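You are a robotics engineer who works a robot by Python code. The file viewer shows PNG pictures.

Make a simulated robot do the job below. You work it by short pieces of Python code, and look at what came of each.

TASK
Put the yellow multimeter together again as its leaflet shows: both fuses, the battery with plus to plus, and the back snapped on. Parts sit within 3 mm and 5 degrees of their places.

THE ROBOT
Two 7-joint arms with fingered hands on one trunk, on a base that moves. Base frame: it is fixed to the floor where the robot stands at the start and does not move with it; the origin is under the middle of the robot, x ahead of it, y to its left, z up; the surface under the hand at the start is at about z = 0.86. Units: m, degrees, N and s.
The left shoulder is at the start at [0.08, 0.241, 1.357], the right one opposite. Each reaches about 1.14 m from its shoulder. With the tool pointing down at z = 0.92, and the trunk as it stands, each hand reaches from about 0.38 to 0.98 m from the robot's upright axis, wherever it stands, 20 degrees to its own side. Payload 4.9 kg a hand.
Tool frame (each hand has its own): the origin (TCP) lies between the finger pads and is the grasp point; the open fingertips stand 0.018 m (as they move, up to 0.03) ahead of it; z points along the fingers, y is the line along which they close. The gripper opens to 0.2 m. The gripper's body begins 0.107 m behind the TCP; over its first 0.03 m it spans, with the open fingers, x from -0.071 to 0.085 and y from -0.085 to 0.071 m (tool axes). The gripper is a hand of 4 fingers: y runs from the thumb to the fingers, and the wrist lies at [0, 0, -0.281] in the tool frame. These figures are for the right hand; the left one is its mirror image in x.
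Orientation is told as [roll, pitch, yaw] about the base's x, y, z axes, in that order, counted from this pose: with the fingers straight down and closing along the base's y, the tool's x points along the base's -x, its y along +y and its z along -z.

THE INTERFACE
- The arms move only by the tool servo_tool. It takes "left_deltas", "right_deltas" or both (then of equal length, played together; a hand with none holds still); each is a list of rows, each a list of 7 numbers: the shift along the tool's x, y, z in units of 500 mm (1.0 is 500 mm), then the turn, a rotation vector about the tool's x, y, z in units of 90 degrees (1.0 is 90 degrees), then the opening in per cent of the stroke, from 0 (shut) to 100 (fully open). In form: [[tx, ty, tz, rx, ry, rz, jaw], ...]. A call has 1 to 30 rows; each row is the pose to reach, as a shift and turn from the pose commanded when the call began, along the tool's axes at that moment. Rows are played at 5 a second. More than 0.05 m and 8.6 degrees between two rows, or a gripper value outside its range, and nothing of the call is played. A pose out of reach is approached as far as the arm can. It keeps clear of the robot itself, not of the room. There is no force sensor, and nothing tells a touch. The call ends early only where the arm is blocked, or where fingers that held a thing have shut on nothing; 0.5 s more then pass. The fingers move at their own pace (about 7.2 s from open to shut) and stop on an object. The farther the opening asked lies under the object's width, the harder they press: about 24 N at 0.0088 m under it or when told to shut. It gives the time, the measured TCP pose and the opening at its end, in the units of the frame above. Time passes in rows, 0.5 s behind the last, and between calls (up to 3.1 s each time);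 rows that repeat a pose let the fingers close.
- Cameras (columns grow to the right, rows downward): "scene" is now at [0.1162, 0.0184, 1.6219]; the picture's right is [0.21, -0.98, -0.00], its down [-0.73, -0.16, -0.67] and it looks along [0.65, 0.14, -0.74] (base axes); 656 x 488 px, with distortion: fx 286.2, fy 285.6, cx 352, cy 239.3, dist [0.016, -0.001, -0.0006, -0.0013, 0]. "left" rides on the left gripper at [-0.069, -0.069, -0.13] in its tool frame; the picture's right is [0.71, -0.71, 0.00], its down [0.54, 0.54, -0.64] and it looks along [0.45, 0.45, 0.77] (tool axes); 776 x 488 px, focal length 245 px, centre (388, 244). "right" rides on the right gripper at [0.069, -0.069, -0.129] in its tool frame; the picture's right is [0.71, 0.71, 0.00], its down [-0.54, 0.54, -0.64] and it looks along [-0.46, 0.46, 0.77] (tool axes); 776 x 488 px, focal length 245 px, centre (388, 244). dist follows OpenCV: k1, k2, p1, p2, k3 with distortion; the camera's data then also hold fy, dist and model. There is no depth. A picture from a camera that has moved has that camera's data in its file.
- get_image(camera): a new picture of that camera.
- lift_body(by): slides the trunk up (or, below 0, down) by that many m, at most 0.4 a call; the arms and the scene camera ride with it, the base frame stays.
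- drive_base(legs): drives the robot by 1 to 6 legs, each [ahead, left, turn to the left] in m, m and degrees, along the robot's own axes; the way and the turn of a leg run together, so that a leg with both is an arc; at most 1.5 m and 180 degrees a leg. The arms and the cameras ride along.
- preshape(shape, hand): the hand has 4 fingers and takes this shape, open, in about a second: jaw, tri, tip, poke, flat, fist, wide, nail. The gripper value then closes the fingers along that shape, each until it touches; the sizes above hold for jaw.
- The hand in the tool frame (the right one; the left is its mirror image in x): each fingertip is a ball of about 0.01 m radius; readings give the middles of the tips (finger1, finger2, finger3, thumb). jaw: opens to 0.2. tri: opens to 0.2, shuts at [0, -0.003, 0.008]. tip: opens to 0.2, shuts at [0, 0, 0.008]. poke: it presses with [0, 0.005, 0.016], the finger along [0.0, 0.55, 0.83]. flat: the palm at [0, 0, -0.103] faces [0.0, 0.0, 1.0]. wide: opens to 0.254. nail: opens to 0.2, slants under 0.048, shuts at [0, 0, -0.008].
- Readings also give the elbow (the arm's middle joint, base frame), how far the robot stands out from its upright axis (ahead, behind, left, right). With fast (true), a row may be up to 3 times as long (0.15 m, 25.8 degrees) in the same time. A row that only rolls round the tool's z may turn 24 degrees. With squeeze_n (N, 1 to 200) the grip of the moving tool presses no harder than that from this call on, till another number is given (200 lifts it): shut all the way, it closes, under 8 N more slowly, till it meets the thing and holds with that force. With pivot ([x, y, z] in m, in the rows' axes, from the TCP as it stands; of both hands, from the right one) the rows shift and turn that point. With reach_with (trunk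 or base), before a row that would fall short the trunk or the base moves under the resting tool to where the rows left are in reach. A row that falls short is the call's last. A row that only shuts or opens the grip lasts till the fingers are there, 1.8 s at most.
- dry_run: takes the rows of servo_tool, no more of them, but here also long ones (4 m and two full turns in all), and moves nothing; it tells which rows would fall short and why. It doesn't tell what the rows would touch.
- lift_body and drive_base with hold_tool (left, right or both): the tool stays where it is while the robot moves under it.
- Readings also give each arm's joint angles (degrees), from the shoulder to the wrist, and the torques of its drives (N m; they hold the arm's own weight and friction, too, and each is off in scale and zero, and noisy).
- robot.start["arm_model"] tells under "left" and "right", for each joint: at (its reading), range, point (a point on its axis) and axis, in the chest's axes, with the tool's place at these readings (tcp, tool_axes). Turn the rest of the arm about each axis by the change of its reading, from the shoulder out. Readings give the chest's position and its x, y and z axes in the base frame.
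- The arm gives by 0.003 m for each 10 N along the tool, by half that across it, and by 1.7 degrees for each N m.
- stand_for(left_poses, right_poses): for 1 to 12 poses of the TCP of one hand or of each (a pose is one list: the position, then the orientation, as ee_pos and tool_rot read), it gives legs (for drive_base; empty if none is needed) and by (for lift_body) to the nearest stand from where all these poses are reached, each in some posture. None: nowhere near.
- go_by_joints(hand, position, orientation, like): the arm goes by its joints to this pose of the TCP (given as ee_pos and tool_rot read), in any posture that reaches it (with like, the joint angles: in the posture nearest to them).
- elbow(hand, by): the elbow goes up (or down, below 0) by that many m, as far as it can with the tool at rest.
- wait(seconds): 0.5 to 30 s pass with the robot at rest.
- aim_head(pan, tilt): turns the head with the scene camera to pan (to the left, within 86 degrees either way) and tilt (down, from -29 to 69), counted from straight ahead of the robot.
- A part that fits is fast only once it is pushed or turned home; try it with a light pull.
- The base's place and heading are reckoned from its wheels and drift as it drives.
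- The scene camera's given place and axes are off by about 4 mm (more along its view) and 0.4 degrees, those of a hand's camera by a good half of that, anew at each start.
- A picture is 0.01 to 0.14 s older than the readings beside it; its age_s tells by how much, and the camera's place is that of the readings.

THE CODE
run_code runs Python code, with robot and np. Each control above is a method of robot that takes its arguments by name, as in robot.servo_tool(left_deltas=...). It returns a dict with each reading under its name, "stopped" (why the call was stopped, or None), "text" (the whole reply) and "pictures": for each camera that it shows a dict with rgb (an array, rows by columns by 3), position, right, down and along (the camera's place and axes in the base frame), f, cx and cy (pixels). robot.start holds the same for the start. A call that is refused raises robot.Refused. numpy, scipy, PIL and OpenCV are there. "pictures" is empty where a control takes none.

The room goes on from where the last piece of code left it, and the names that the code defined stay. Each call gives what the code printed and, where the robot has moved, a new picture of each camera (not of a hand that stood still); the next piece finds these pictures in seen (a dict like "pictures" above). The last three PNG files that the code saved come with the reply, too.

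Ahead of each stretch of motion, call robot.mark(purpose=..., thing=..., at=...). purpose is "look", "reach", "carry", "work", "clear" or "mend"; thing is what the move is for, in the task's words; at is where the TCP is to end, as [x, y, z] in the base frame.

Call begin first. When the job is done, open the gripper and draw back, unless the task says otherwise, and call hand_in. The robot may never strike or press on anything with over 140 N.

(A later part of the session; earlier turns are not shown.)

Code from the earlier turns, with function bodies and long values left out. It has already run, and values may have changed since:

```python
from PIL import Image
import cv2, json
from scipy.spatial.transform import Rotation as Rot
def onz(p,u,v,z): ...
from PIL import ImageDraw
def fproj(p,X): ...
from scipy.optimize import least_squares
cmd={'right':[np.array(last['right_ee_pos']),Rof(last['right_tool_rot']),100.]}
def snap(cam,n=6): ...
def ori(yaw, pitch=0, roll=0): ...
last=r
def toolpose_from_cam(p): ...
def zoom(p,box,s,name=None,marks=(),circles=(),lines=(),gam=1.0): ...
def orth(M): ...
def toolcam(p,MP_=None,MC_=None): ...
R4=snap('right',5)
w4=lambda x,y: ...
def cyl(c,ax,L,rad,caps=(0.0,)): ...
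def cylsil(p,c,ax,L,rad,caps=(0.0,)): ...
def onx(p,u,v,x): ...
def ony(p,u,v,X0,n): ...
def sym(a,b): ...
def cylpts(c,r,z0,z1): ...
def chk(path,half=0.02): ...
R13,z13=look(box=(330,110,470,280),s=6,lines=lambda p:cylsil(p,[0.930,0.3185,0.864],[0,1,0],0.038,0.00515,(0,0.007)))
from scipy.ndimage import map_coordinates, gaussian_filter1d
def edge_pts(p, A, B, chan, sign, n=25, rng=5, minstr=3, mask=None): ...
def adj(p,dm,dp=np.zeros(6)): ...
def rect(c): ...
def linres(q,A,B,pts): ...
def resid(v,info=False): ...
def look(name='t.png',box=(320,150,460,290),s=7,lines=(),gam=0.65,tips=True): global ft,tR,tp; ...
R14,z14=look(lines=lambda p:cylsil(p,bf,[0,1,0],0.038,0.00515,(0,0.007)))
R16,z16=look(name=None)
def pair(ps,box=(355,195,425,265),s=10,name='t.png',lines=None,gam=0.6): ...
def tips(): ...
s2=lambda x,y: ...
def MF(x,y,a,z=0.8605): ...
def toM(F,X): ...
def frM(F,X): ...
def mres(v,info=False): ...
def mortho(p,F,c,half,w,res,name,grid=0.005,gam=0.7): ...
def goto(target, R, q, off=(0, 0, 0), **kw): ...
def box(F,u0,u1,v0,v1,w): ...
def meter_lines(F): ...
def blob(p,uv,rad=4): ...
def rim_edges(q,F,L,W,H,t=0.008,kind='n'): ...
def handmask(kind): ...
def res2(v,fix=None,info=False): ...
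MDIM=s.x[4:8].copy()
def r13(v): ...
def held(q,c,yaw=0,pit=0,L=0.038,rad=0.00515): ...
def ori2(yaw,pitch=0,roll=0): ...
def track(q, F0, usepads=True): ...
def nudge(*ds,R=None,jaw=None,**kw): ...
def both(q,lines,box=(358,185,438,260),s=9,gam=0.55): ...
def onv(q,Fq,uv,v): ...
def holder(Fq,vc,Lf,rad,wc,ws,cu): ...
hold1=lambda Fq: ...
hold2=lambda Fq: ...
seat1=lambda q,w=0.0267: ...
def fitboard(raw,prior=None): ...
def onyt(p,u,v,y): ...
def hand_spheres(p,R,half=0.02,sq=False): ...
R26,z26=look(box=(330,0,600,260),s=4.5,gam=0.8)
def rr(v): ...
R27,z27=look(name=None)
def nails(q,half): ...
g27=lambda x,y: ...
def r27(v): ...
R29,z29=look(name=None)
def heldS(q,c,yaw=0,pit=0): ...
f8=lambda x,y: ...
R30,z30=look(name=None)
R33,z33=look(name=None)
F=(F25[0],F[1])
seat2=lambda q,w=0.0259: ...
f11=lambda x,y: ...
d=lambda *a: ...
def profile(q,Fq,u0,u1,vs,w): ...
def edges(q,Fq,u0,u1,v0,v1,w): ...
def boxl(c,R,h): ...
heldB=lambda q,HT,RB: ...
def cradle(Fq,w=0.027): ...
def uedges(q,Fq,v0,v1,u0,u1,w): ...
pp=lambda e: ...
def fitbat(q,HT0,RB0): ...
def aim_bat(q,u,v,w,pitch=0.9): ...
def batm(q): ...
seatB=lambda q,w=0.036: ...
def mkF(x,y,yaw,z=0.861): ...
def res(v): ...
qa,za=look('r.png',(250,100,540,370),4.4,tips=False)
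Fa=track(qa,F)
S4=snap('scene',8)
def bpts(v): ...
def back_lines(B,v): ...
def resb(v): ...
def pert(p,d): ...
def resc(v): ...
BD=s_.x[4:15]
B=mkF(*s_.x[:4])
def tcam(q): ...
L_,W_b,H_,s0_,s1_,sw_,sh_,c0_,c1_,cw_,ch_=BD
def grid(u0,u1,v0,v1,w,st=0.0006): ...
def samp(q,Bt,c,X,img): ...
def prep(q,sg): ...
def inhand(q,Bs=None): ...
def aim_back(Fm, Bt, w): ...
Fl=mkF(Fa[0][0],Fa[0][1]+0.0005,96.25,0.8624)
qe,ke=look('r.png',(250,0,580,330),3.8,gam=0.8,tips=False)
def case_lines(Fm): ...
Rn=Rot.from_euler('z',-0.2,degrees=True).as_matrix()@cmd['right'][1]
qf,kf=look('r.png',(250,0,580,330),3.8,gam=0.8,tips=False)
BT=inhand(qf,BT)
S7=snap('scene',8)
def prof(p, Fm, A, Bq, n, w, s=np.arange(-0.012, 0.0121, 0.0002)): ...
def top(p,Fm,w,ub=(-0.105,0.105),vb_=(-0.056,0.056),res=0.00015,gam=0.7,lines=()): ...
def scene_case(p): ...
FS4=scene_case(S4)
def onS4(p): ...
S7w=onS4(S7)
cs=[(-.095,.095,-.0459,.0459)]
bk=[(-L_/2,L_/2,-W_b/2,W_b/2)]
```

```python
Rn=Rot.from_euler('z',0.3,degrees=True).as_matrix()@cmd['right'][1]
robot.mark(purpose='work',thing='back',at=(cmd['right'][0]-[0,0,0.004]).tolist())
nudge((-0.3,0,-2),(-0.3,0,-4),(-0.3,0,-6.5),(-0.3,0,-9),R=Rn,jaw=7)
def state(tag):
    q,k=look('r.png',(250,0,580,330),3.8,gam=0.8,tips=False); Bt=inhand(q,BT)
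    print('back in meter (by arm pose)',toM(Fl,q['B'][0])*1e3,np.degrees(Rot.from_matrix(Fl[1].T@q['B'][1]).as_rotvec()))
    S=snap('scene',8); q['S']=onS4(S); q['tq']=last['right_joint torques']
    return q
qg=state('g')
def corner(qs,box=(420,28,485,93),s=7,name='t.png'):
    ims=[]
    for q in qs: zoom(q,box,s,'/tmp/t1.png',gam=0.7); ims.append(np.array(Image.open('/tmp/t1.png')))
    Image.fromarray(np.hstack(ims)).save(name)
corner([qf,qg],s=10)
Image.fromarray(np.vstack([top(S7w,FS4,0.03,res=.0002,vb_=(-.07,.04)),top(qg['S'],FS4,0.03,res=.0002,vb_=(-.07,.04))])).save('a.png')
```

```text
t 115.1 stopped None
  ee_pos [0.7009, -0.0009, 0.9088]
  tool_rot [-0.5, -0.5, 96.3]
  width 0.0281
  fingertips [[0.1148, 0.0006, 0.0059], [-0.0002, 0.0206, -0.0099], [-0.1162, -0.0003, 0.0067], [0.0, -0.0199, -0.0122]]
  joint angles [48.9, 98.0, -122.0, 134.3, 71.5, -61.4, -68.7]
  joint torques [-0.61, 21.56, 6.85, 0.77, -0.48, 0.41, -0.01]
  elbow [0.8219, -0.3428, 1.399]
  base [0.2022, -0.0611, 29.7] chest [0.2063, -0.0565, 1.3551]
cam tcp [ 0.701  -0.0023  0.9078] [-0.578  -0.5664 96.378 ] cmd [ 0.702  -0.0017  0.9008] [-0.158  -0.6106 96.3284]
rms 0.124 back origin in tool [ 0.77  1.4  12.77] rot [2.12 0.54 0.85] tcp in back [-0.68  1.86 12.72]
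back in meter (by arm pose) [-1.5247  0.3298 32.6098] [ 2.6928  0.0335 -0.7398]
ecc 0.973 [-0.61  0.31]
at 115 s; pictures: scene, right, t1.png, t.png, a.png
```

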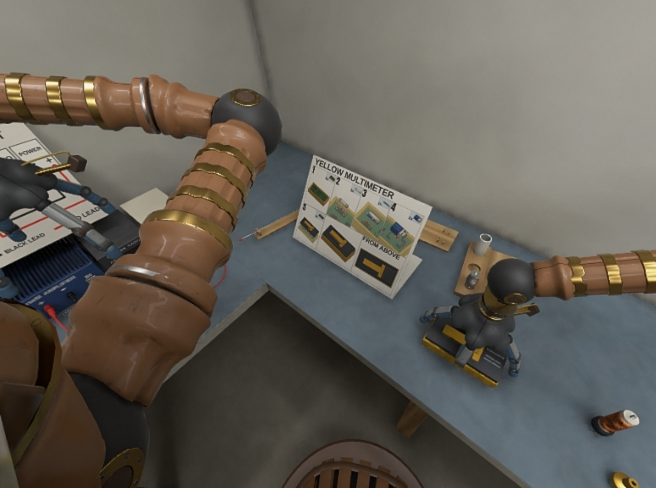

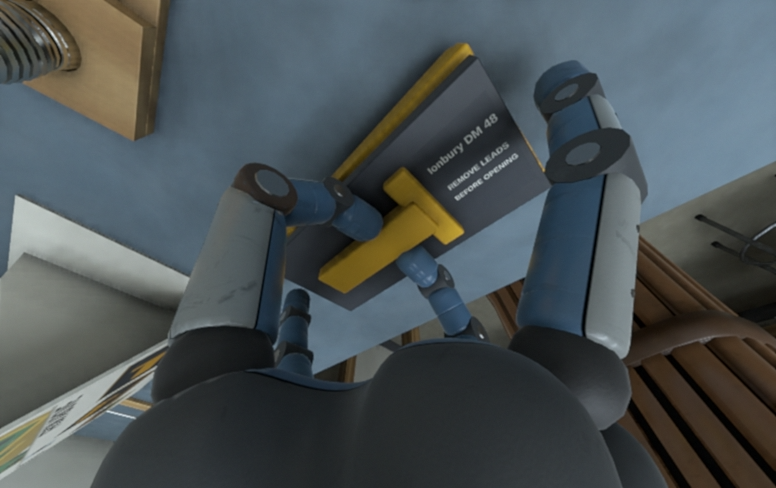

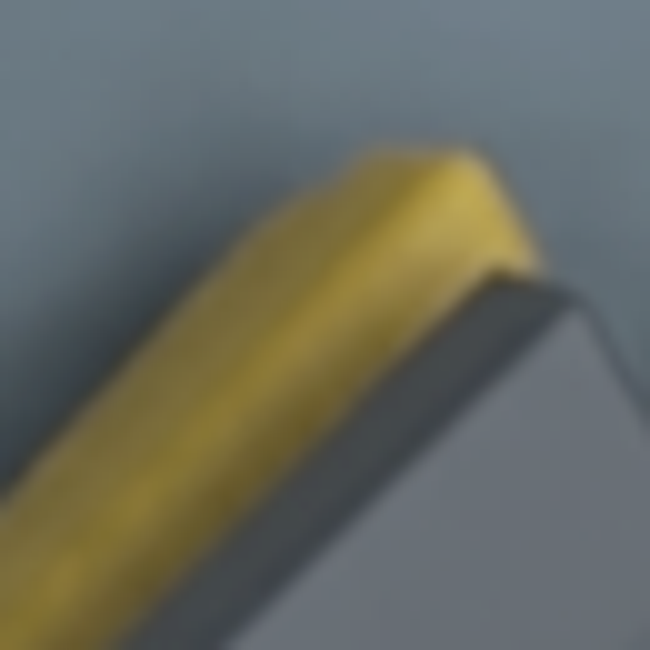

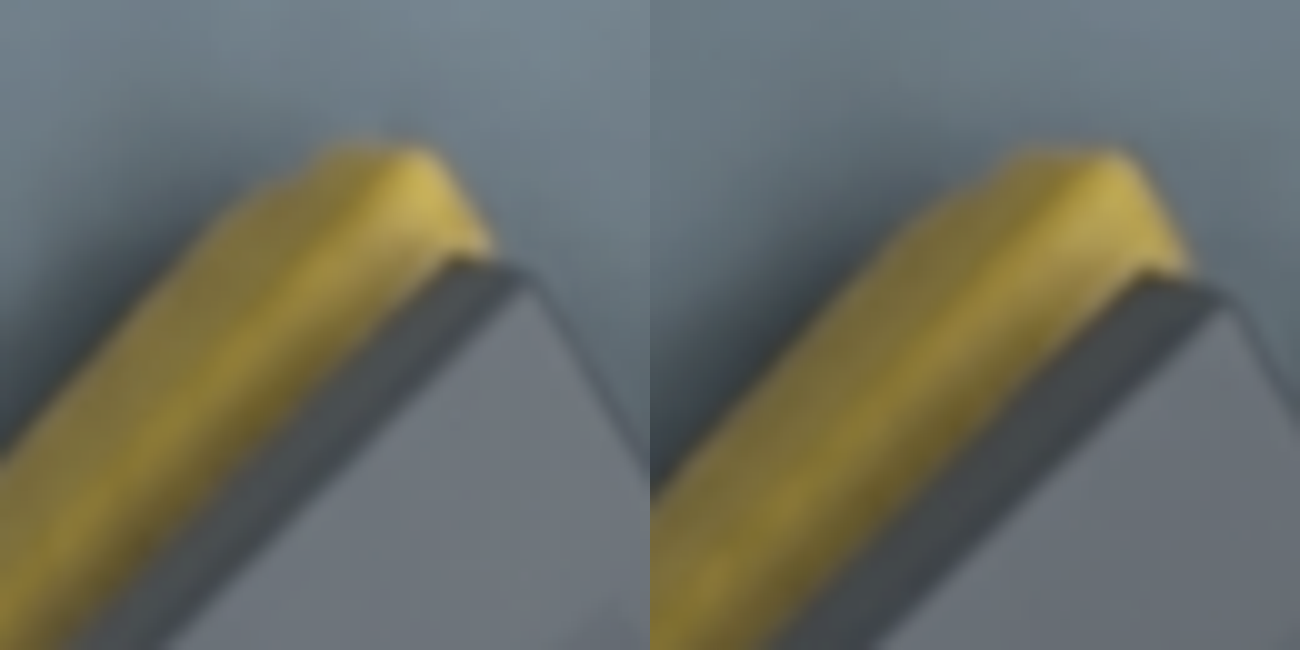

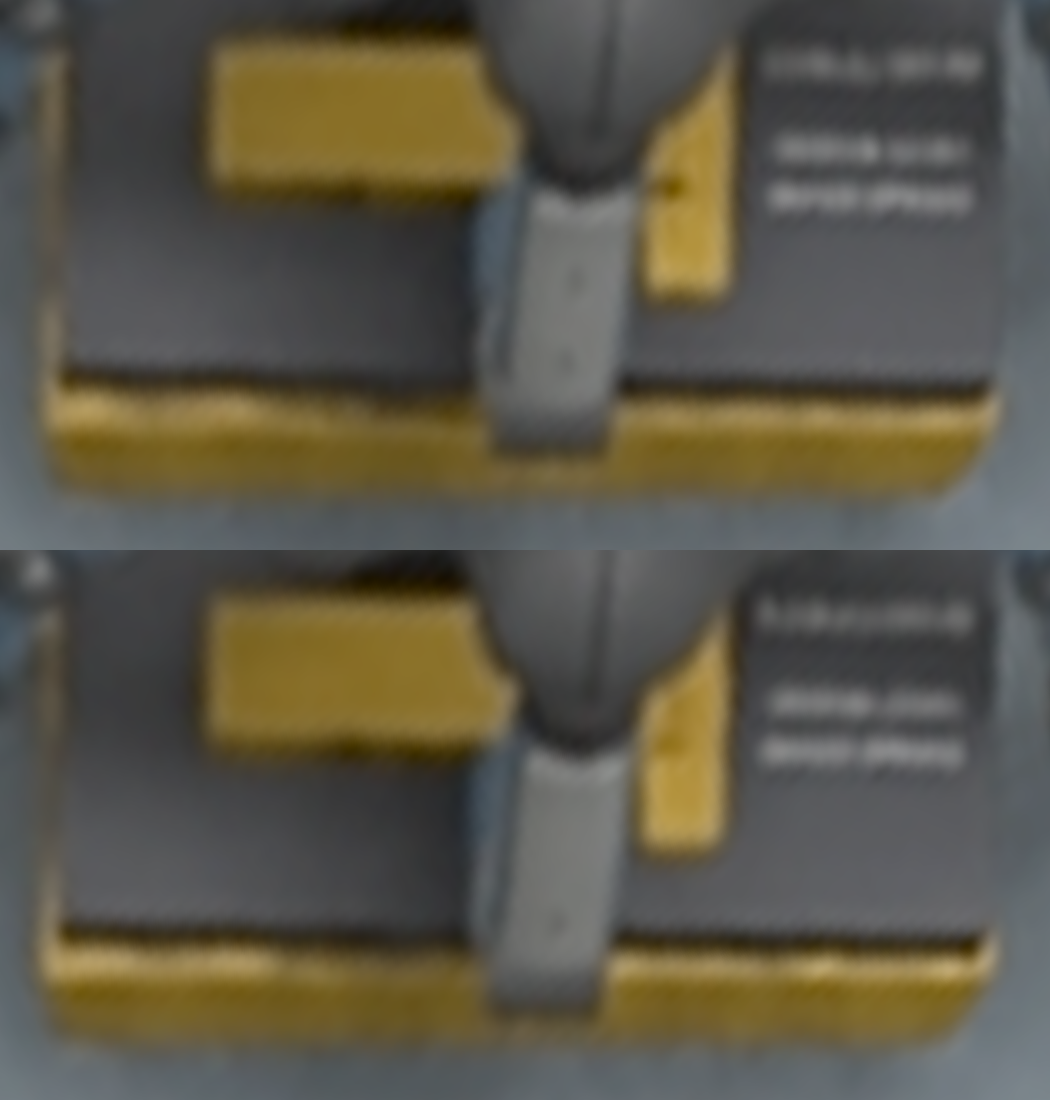

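```python
pics={}
for n,v in list(globals().items()):
    if isinstance(v,dict) and 'rgb' in v and 'position' in v: pics[n]=v
    elif isinstance(v,list) and len(v) and isinstance(v[0],dict) and 'rgb' in v[0]:
        for i,x in enumerate(v): pics['%s[%d]'%(n,i)]=x
seenp=set()
for n,p in pics.items():
    key=tuple(np.round(p['position'],2))
    if key in seenp: continue
    seenp.add(key)
    o=[]
    for Fm in (Fl,B):
        c=toM(Fm,p['position']); uv=fproj(p,Fm[0])[0]; vis=(Fm[0]-p['position'])@p['along']>0 and 0<uv[0]<p['rgb'].shape[1] and 0<uv[1]<488
        o.append('%s el %.0f d %.2f uv %s'%((c*1e3).round(0),np.degrees(np.arctan2(c[2],np.hypot(*c[:2]))),np.linalg.norm(c),uv.round(0)) if vis else '-')
    print(n,'| meter',o[0],'| back',o[1])
```

```text
S | meter [ -86. -577.  759.] el 52 d 0.96 uv [396. 266.] | back [ 139. -533.  759.] el 54 d 0.94 uv [303. 276.]
Rr | meter [ 113. -103.  433.] el 71 d 0.46 uv [401. 151.] | back [401. -90. 433.] el 46 d 0.60 uv [530. 215.]
p | meter [ -60. -402.  758.] el 62 d 0.86 uv [459. 350.] | back [ 189. -363.  758.] el 62 d 0.86 uv [353. 309.]
q | meter [123.  69. 160.] el 49 d 0.21 uv [355. 233.] | back [435.  79. 160.] el 20 d 0.47 uv [268. 353.]
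R2 | meter - | back [223. 287. 495.] el 54 d 0.61 uv [600.  80.]
R3 | meter - | back [173. 410. 238.] el 28 d 0.50 uv [595. 298.]
T0 | meter - | back -
R4 | meter - | back [158. 398. 162.] el 21 d 0.46 uv [626. 343.]
R5 | meter - | back [159. 394. 150.] el 19 d 0.45 uv [650. 347.]
R8 | meter - | back [175. 403. 204.] el 25 d 0.48 uv [732. 261.]
R10 | meter - | back [161. 373. 147.] el 20 d 0.43 uv [771. 283.]
R12 | meter - | back [189. 407. 148.] el 18 d 0.47 uv [770. 300.]
R13 | meter [-242.  351.  180.] el 23 d 0.46 uv [775. 240.] | back [112. 408. 180.] el 23 d 0.46 uv [501. 345.]
Q13 | meter [-243.  354.  184.] el 23 d 0.47 uv [767. 238.] | back [112. 411. 184.] el 23 d 0.46 uv [499. 343.]
R14 | meter - | back [113. 406. 136.] el 18 d 0.44 uv [510. 377.]
R16 | meter - | back [112. 408. 145.] el 19 d 0.45 uv [510. 371.]
R17 | meter [ 21. 105. 227.] el 65 d 0.25 uv [448. 163.] | back [339. 128. 227.] el 32 d 0.43 uv [322. 319.]
qa | meter [110.  72. 228.] el 60 d 0.26 uv [359. 198.] | back [423.  83. 228.] el 28 d 0.49 uv [273. 330.]
qb | meter - | back [ 63.  68. 183.] el 63 d 0.21 uv [389. 188.]
R18 | meter [ 15.  84. 183.] el 65 d 0.20 uv [454. 174.] | back [329. 108. 183.] el 28 d 0.39 uv [308. 352.]
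R19 | meter [  5.  77. 181.] el 67 d 0.20 uv [456. 181.] | back [319. 102. 181.] el 28 d 0.38 uv [301. 372.]
R20 | meter [  7.  74. 177.] el 67 d 0.19 uv [457. 186.] | back [321. 100. 177.] el 28 d 0.38 uv [300. 377.]
R25 | meter [ 28. 110. 238.] el 65 d 0.26 uv [453. 160.] | back [347. 132. 238.] el 33 d 0.44 uv [342. 317.]
Q[1] | meter - | back [176. 411. 241.] el 28 d 0.51 uv [591. 297.]
Q[2] | meter - | back [160. 399. 165.] el 21 d 0.46 uv [620. 340.]
Q[3] | meter - | back [161. 394. 153.] el 20 d 0.45 uv [645. 344.]
Q[5] | meter - | back [160. 400. 160.] el 20 d 0.46 uv [641. 337.]
R26 | meter [-120.  386.  222.] el 29 d 0.46 uv [687. 248.] | back [238. 426. 222.] el 24 d 0.54 uv [501. 367.]
q26 | meter [-121.  387.  223.] el 29 d 0.46 uv [687. 248.] | back [237. 427. 223.] el 25 d 0.54 uv [502. 366.]
R27 | meter [-118.  385.  152.] el 21 d 0.43 uv [761. 293.] | back [239. 424. 152.] el 17 d 0.51 uv [515. 406.]
qs | meter [-119.  383.  152.] el 21 d 0.43 uv [767. 294.] | back [238. 423. 152.] el 17 d 0.51 uv [517. 408.]
R29 | meter [-118.  380.  161.] el 22 d 0.43 uv [725. 292.] | back [239. 419. 161.] el 18 d 0.51 uv [496. 397.]
R30 | meter [-117.  385.  155.] el 21 d 0.43 uv [740. 293.] | back [240. 424. 155.] el 18 d 0.51 uv [505. 401.]
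R33 | meter [-113.  376.  176.] el 24 d 0.43 uv [718. 270.] | back [243. 415. 176.] el 20 d 0.51 uv [499. 383.]
R34 | meter [ 16. -95. 184.] el 62 d 0.21 uv [324. 174.] | back [307. -69. 184.] el 30 d 0.36 uv [576. 290.]
R35 | meter [ 15. -91. 166.] el 61 d 0.19 uv [321. 180.] | back [306. -65. 166.] el 28 d 0.35 uv [589. 300.]
R37 | meter [ 15. -92. 160.] el 60 d 0.19 uv [317. 183.] | back [305. -67. 160.] el 27 d 0.35 uv [589. 303.]
R42 | meter - | back -
q42 | meter - | back -
R43 | meter - | back -
R44 | meter [126.  72. 181.] el 51 d 0.23 uv [355. 220.] | back [438.  81. 181.] el 22 d 0.48 uv [274. 341.]
R45 | meter [119.  71. 165.] el 50 d 0.22 uv [355. 230.] | back [431.  81. 165.] el 21 d 0.47 uv [266. 352.]
qc | meter - | back [ 70.  72. 150.] el 56 d 0.18 uv [388. 217.]
qd | meter - | back [ 68.  71. 181.] el 61 d 0.21 uv [389. 194.]
qe | meter [ 71.  72. 194.] el 62 d 0.22 uv [388. 188.] | back [384.  89. 194.] el 26 d 0.44 uv [283. 339.]
qf | meter [ 70.  71. 182.] el 61 d 0.21 uv [390. 194.] | back [383.  88. 182.] el 25 d 0.43 uv [283. 346.]
at 115 s; pictures: none, as the robot has not moved
```

```python
def side(p,Fm,v,ub=(-0.125,0.125),wb=(-0.02,0.045),res=0.0002,gam=0.55,ws=()):
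    U,Wm=np.meshgrid(np.arange(*ub,res),np.arange(wb[1],wb[0],-res)); uv=fproj(p,frM(Fm,np.c_[U.ravel(),np.full(U.size,v),Wm.ravel()])).reshape(*U.shape,2).astype(np.float32)
    a=cv2.remap((255*(p['rgb']/255.)**gam).astype(np.uint8),uv[...,0],uv[...,1],cv2.INTER_CUBIC); im=Image.fromarray(a); d=ImageDraw.Draw(im)
    for w in ws:
        y=(wb[1]-w)/res
        for x0 in range(0,im.width,200): d.line([(x0,y),(x0+25,y)],fill=(255,0,255))
    return np.array(im)
print([('tp' in p) for p in (R14,R16,R27,R29,R33,R26,R30,R13)])
Image.fromarray(np.vstack([side(p,B,W_b/2,ws=(0,H_)) for p in (R14,R16,R27,R4)])).save('a.png')
Image.fromarray(np.vstack([side(p,Fl,0.0459,ws=(0,0.03)) for p in (R26,R29,R30,R33)])).save('b.png')
zoom(R29,(420,200,776,450),4,'c.png',gam=0.7)
```

```text
[True, True, True, True, True, True, True, False]
at 115 s; pictures: a.png, b.png, c.png
```

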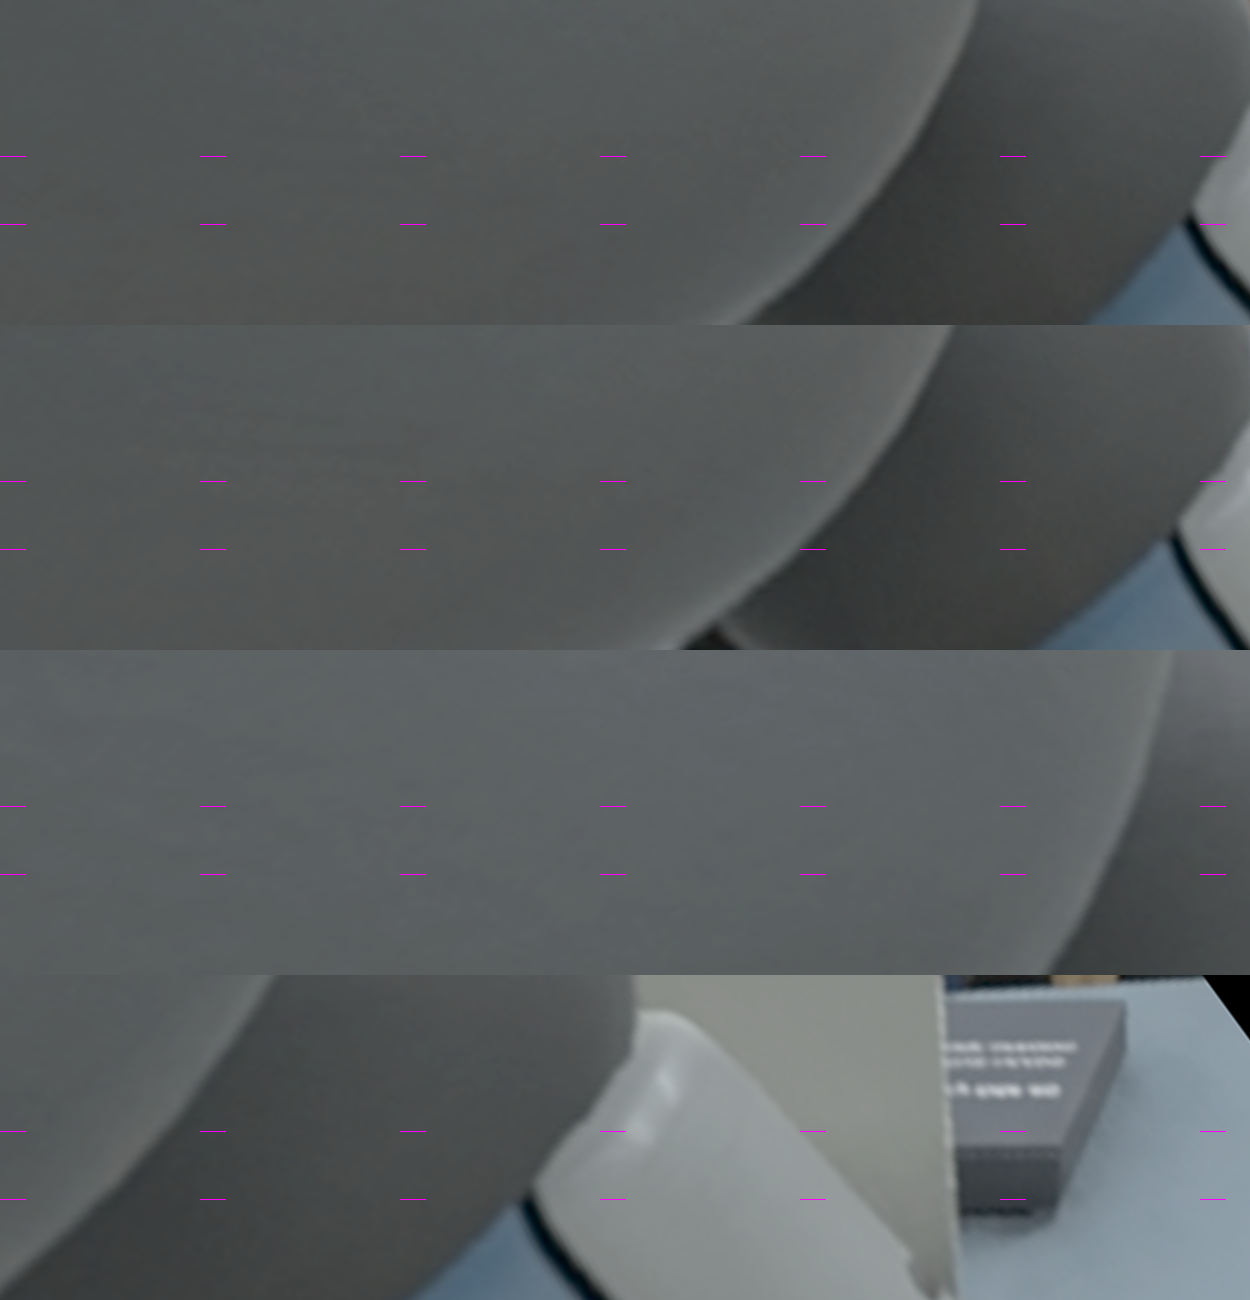

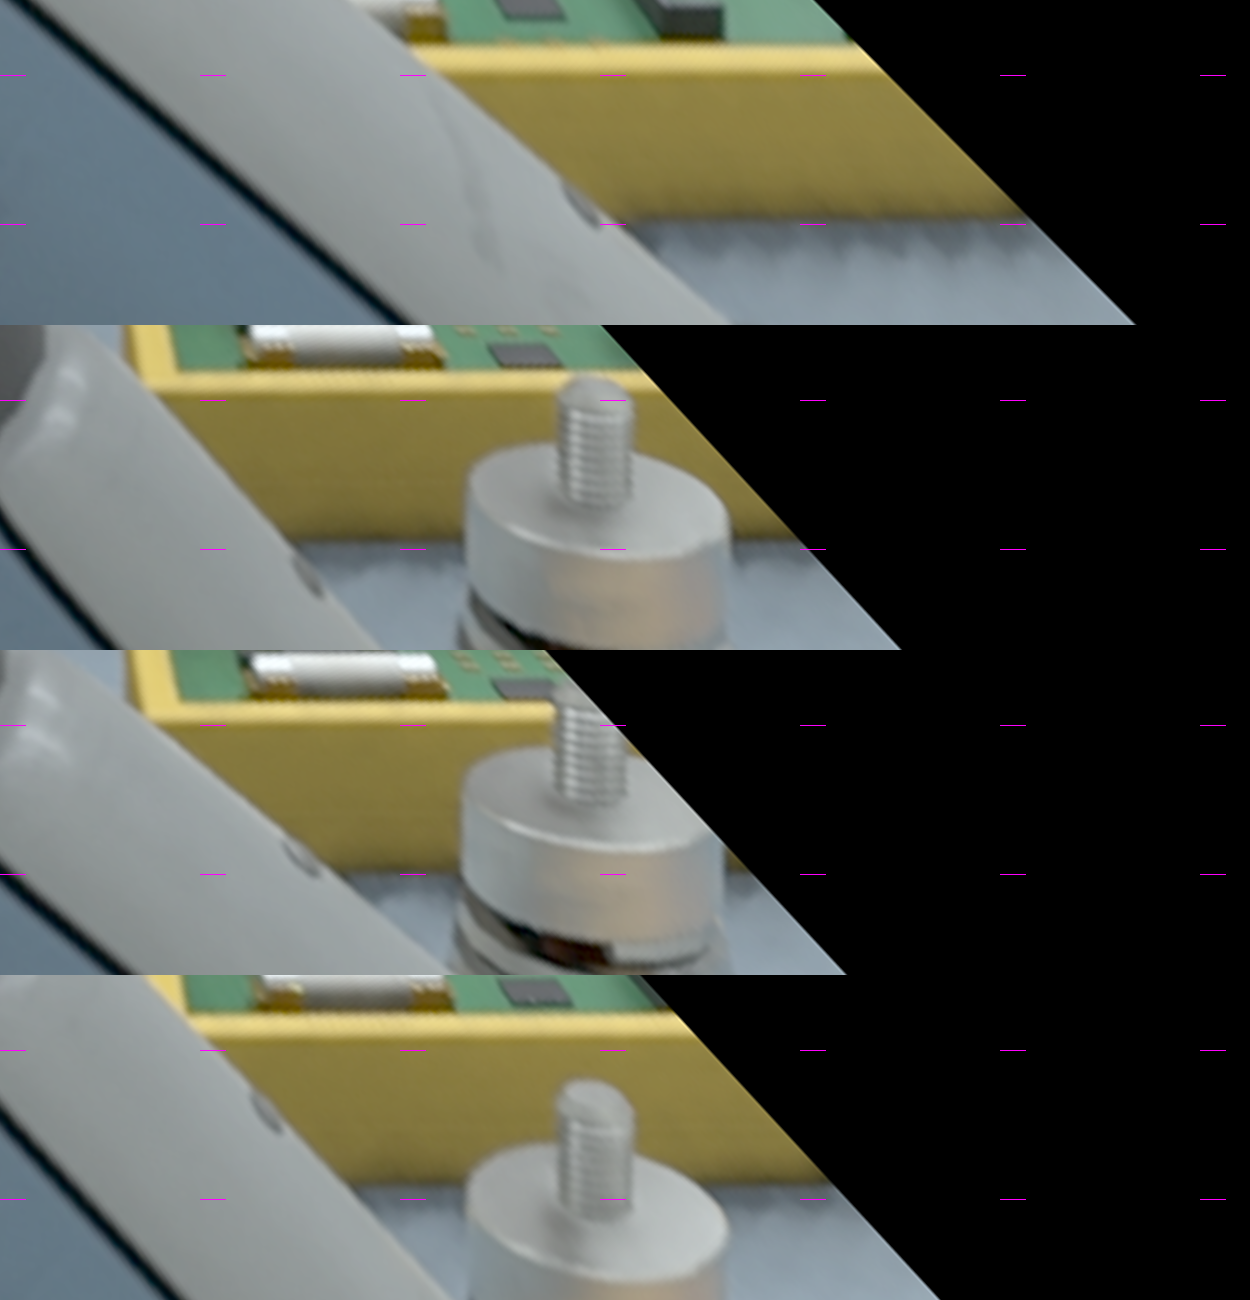

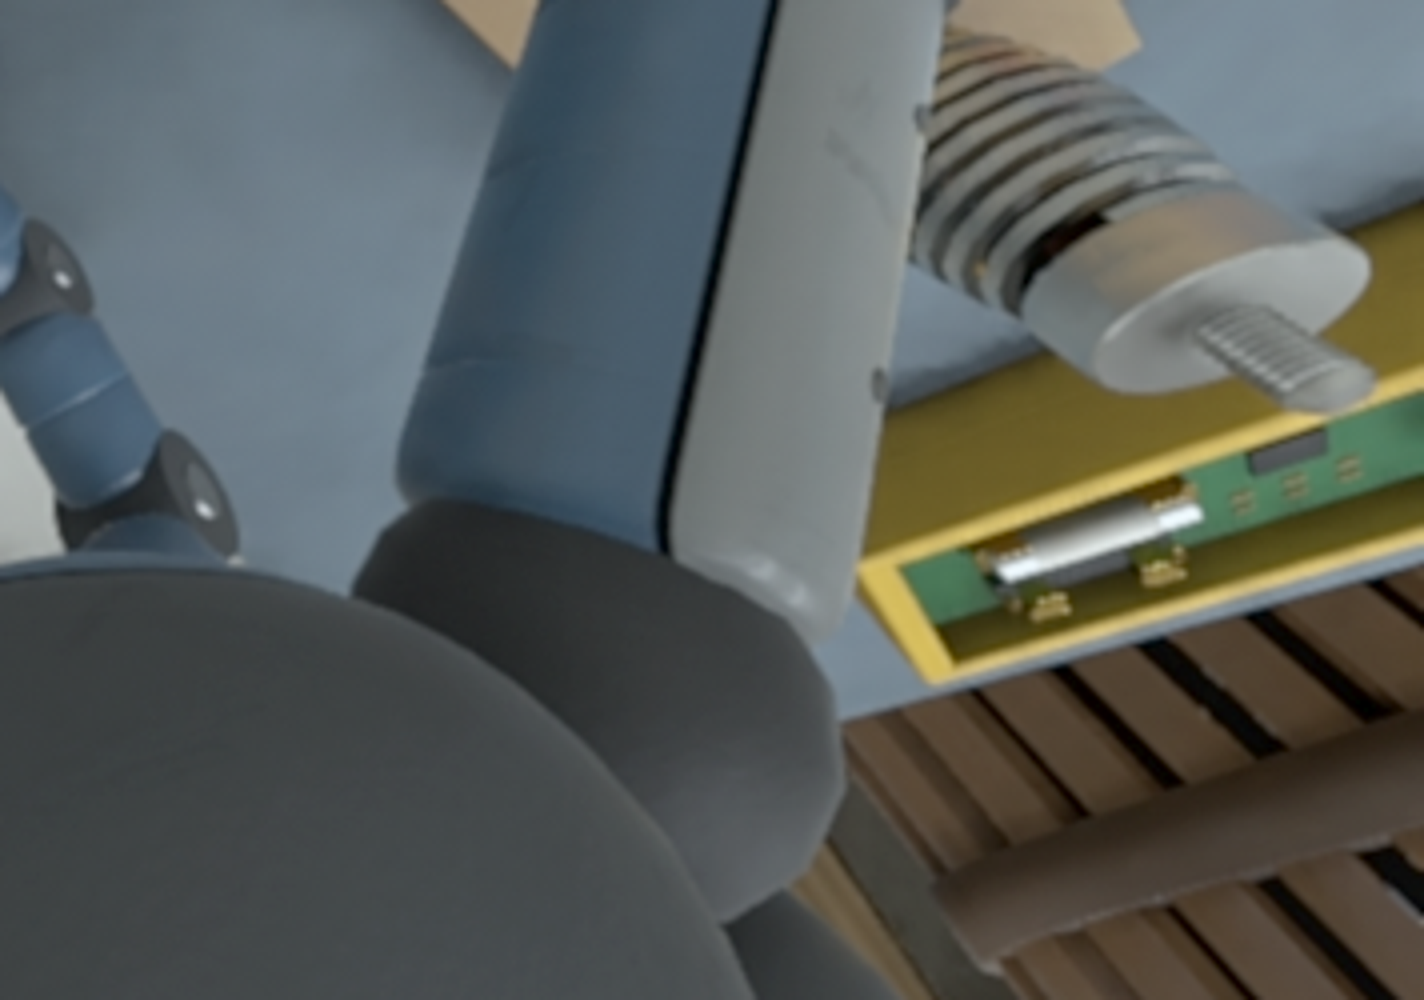

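```python
def upright(p,X,half=(0.05,0.022),res=0.00015,gam=0.55):
    d=np.array(X)-p['position']; d/=np.linalg.norm(d); r=np.cross(d,[0,0,1.]); r/=np.linalg.norm(r); up=np.cross(r,d)
    A,Bq=np.meshgrid(np.arange(-half[0],half[0],res),np.arange(half[1],-half[1],-res)); uv=fproj(p,np.array(X)+A.reshape(-1,1)*r+Bq.reshape(-1,1)*up).reshape(*A.shape,2).astype(np.float32)
    return cv2.remap((255*(p['rgb']/255.)**gam).astype(np.uint8),uv[...,0],uv[...,1],cv2.INTER_CUBIC)
def sheet(names,X,name,**kw):
    ims=[]
    for n in names:
        im=Image.fromarray(upright(pics[n],X,**kw)); ImageDraw.Draw(im).text((5,5),n,fill=(255,255,0)); ims.append(np.array(im))
    Image.fromarray(np.vstack([np.hstack(ims[i:i+2]) for i in range(0,len(ims),2)])).save(name)
print(list(pics))
sheet(['R3','R4','R5','R8','R10','R12','R13','R26'],frM(B,[0.088,0.025,0.005]),'a.png')
sheet(['R18','R20','R34','R35','R37','R44','R45','qa'],frM(B,[0.09,-0.005,0.005]),'b.png')
```

```text
['S', 'Rr', 'p', 'q', 'S2', 'R2', 'R3', 'S3', 'T0', 'R4', 'R5', 'R6', 'S6', 'R7', 'R8', 'R9', 'R10', 'R11', 'T', 'S11', 'R12', 'R13', 'Q13', 'Q11', 'R14', 'R15', 'R16', 'R17', 'S17', 'qa', 'qb', 'R18', 'q17', 'q18', 'R19', 'R20', 'R21', 'R22', 'R23', 'R24', 'R25', 'Q[0]', 'Q[1]', 'Q[2]', 'Q[3]', 'Q[4]', 'Q[5]', 'Q[6]', 'Q[7]', 'Q[8]', 'Q[9]', 'Q[10]', 'q14', 'q12', 'SS', 'R26', 'q26', 'R27', 'q27', 'qs', 'R28', 'q28', 'R29', 'q29', 'R30', 'q30', 'R31', 'q31', 'R32', 'q32', 'R33', 'R34', 'R35', 'R36', 'R37', 'R38', 'R39', 'R40', 'R41', 'R42', 'q42', 'R43', 'R44', 'R45', 'R46', 'R47', 'R48', 'R49', 'R50', 'qq', 'S4', 'qc', 'qd', 'S5', 'qcp', 'qe', 'qf', 'S7', 'S7w', 'qg']
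at 115 s; pictures: a.png, b.png
```

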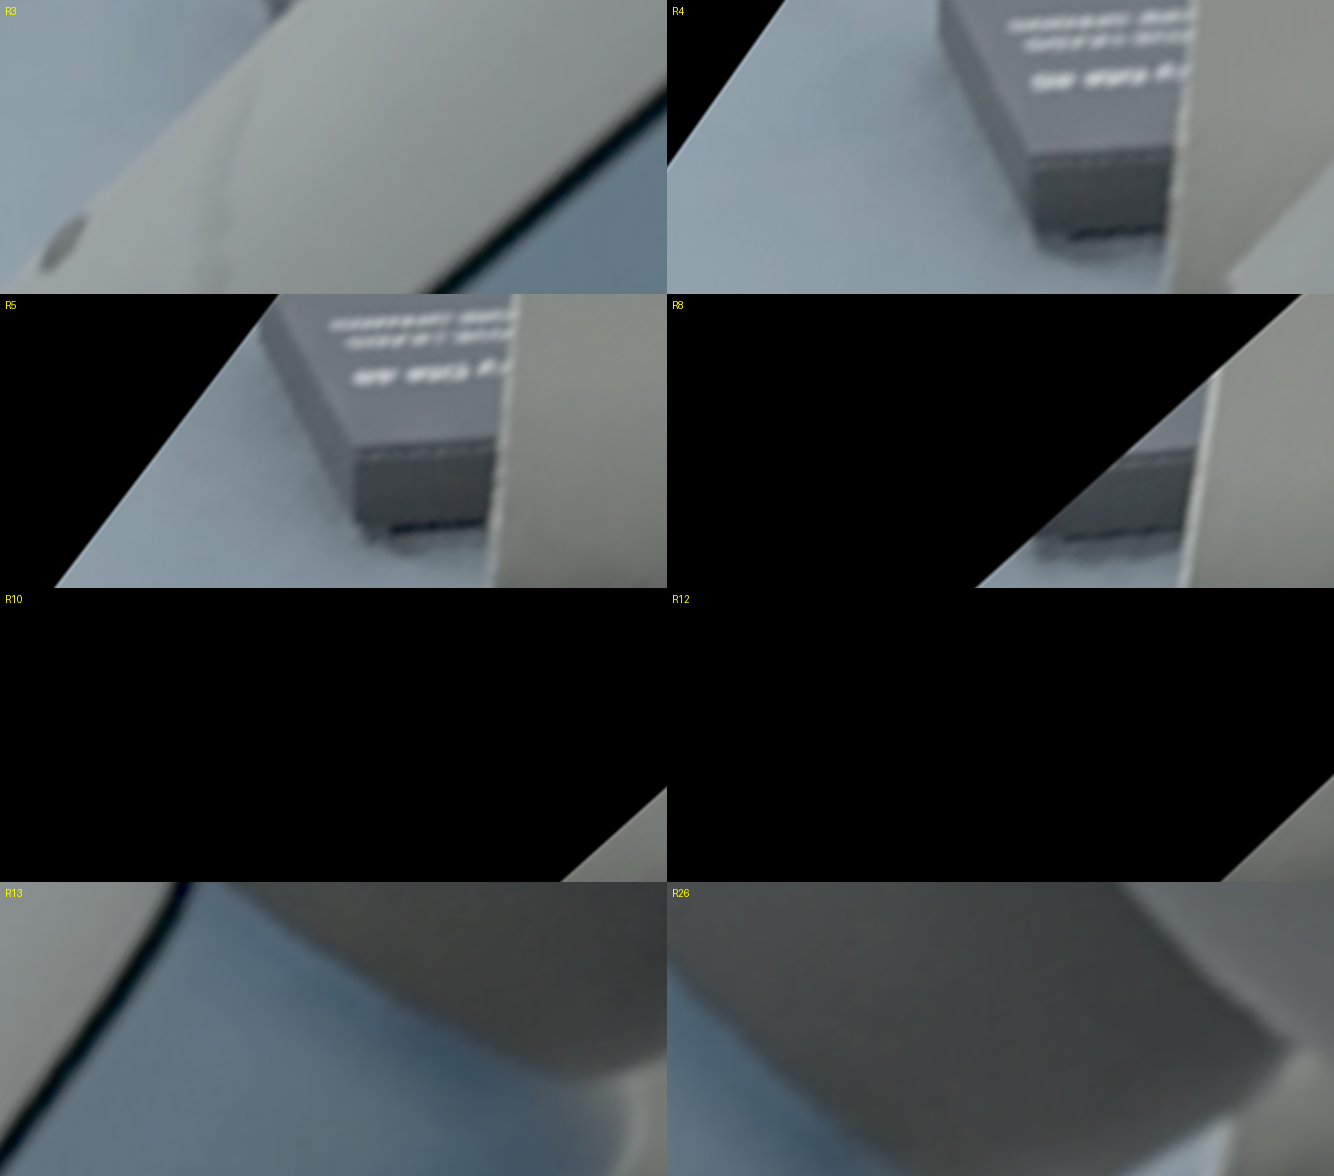

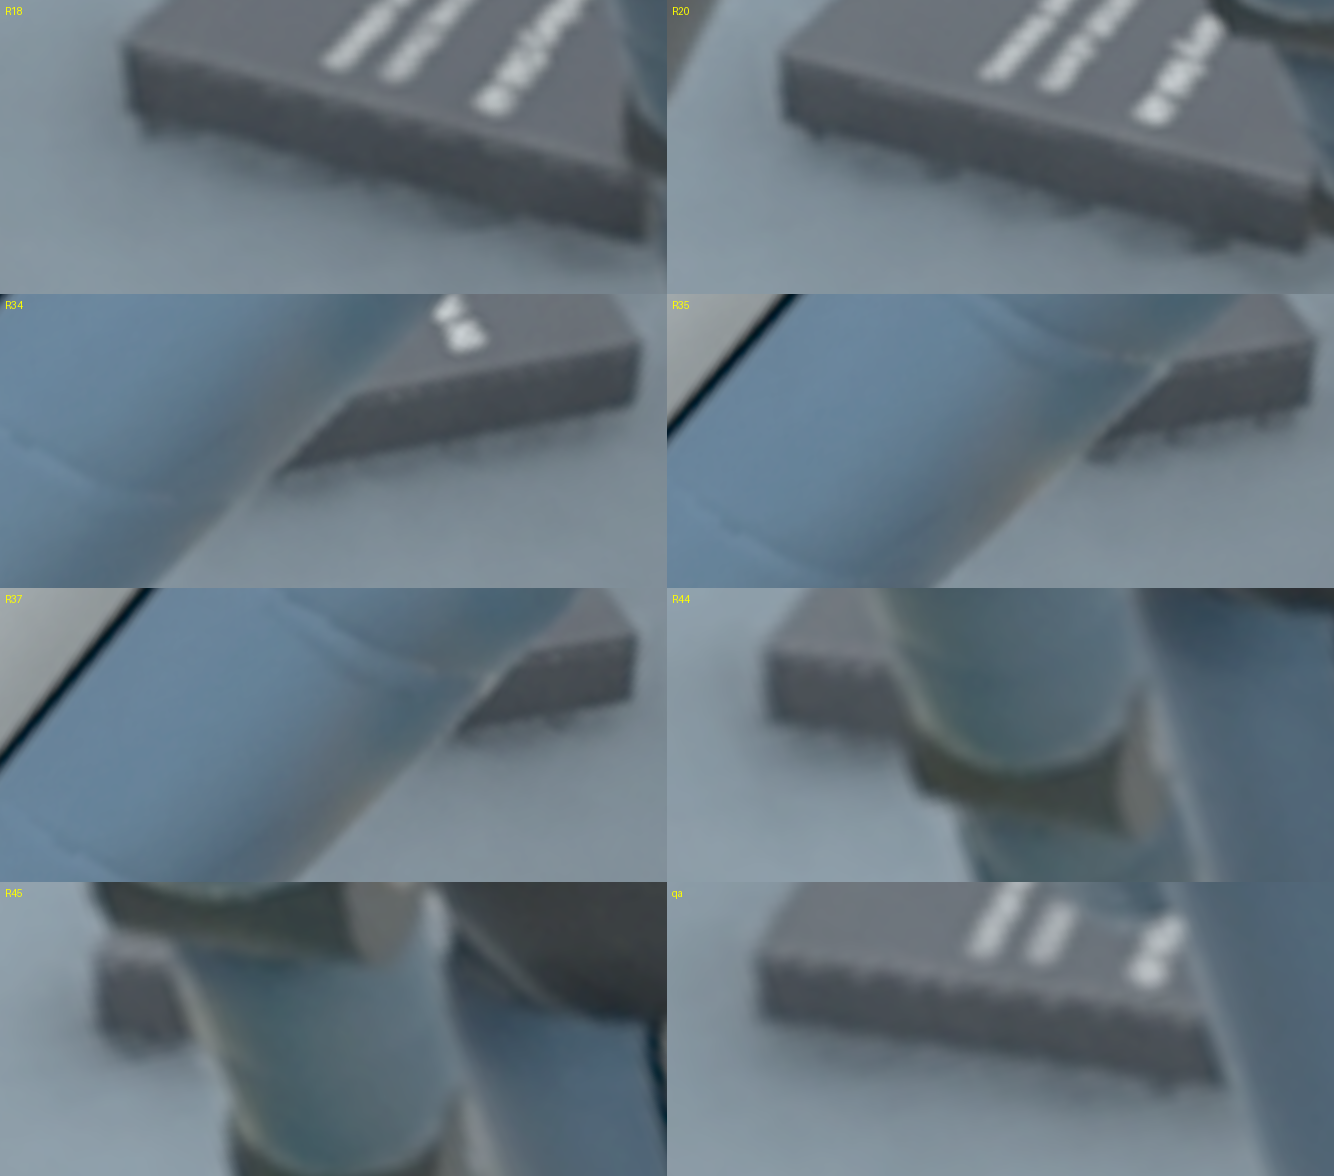

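```python
robot.mark(purpose='work',thing='back',at=(cmd['right'][0]+F[1]@np.array([0,-0.002,0.005])).tolist())
Rn=Rot.from_euler('z',0.2,degrees=True).as_matrix()@cmd['right'][1]
nudge((0,0,5),(0,-0.3,8),(0,-1.2,8),(0,-2.0,7.5),(0,-2.0,6),R=Rn,jaw=7)
qh=state('h'); corner([qg,qh],s=10)
Image.fromarray(np.vstack([top(qg['S'],FS4,0.03,res=.0002,vb_=(-.07,.04)),top(qh['S'],FS4,0.03,res=.0002,vb_=(-.07,.04))])).save('a.png')
Image.fromarray(np.vstack([top(qg,Fl,0.03,lines=cs),top(qh,Fl,0.03,lines=cs)])).save('c.png')
```

```text
t 116.4 stopped None
  ee_pos [0.6999, -0.0018, 0.909]
  tool_rot [-0.2, -0.5, 96.5]
  width 0.0252
  fingertips [[0.1148, 0.0006, 0.0059], [-0.0004, 0.0204, -0.0093], [-0.1162, -0.0003, 0.0067], [-0.0005, -0.0203, -0.0092]]
  joint angles [49.0, 98.1, -121.8, 134.5, 71.9, -61.5, -68.9]
  joint torques [-0.28, 26.31, 11.21, 2.61, 0.05, 0.18, -0.02]
  elbow [0.8219, -0.3428, 1.399]
  base [0.2022, -0.061, 29.7] chest [0.207, -0.0561, 1.3558]
cam tcp [ 0.6991 -0.0025  0.9091] [-0.1254 -0.5283 96.4573] cmd [ 0.7    -0.0019  0.9068] [-0.158  -0.6106 96.5284]
rms 0.118 back origin in tool [ 0.94  1.48 14.65] rot [-0.21  0.59  0.04] tcp in back [-0.79  1.43 14.66]
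back in meter (by arm pose) [-1.3636 -1.7556 32.0303] [-0.0878 -0.0664  0.1659]
ecc 0.9745 [-0.72  0.39]
at 116 s; pictures: scene, right, t.png, a.png, c.png
```

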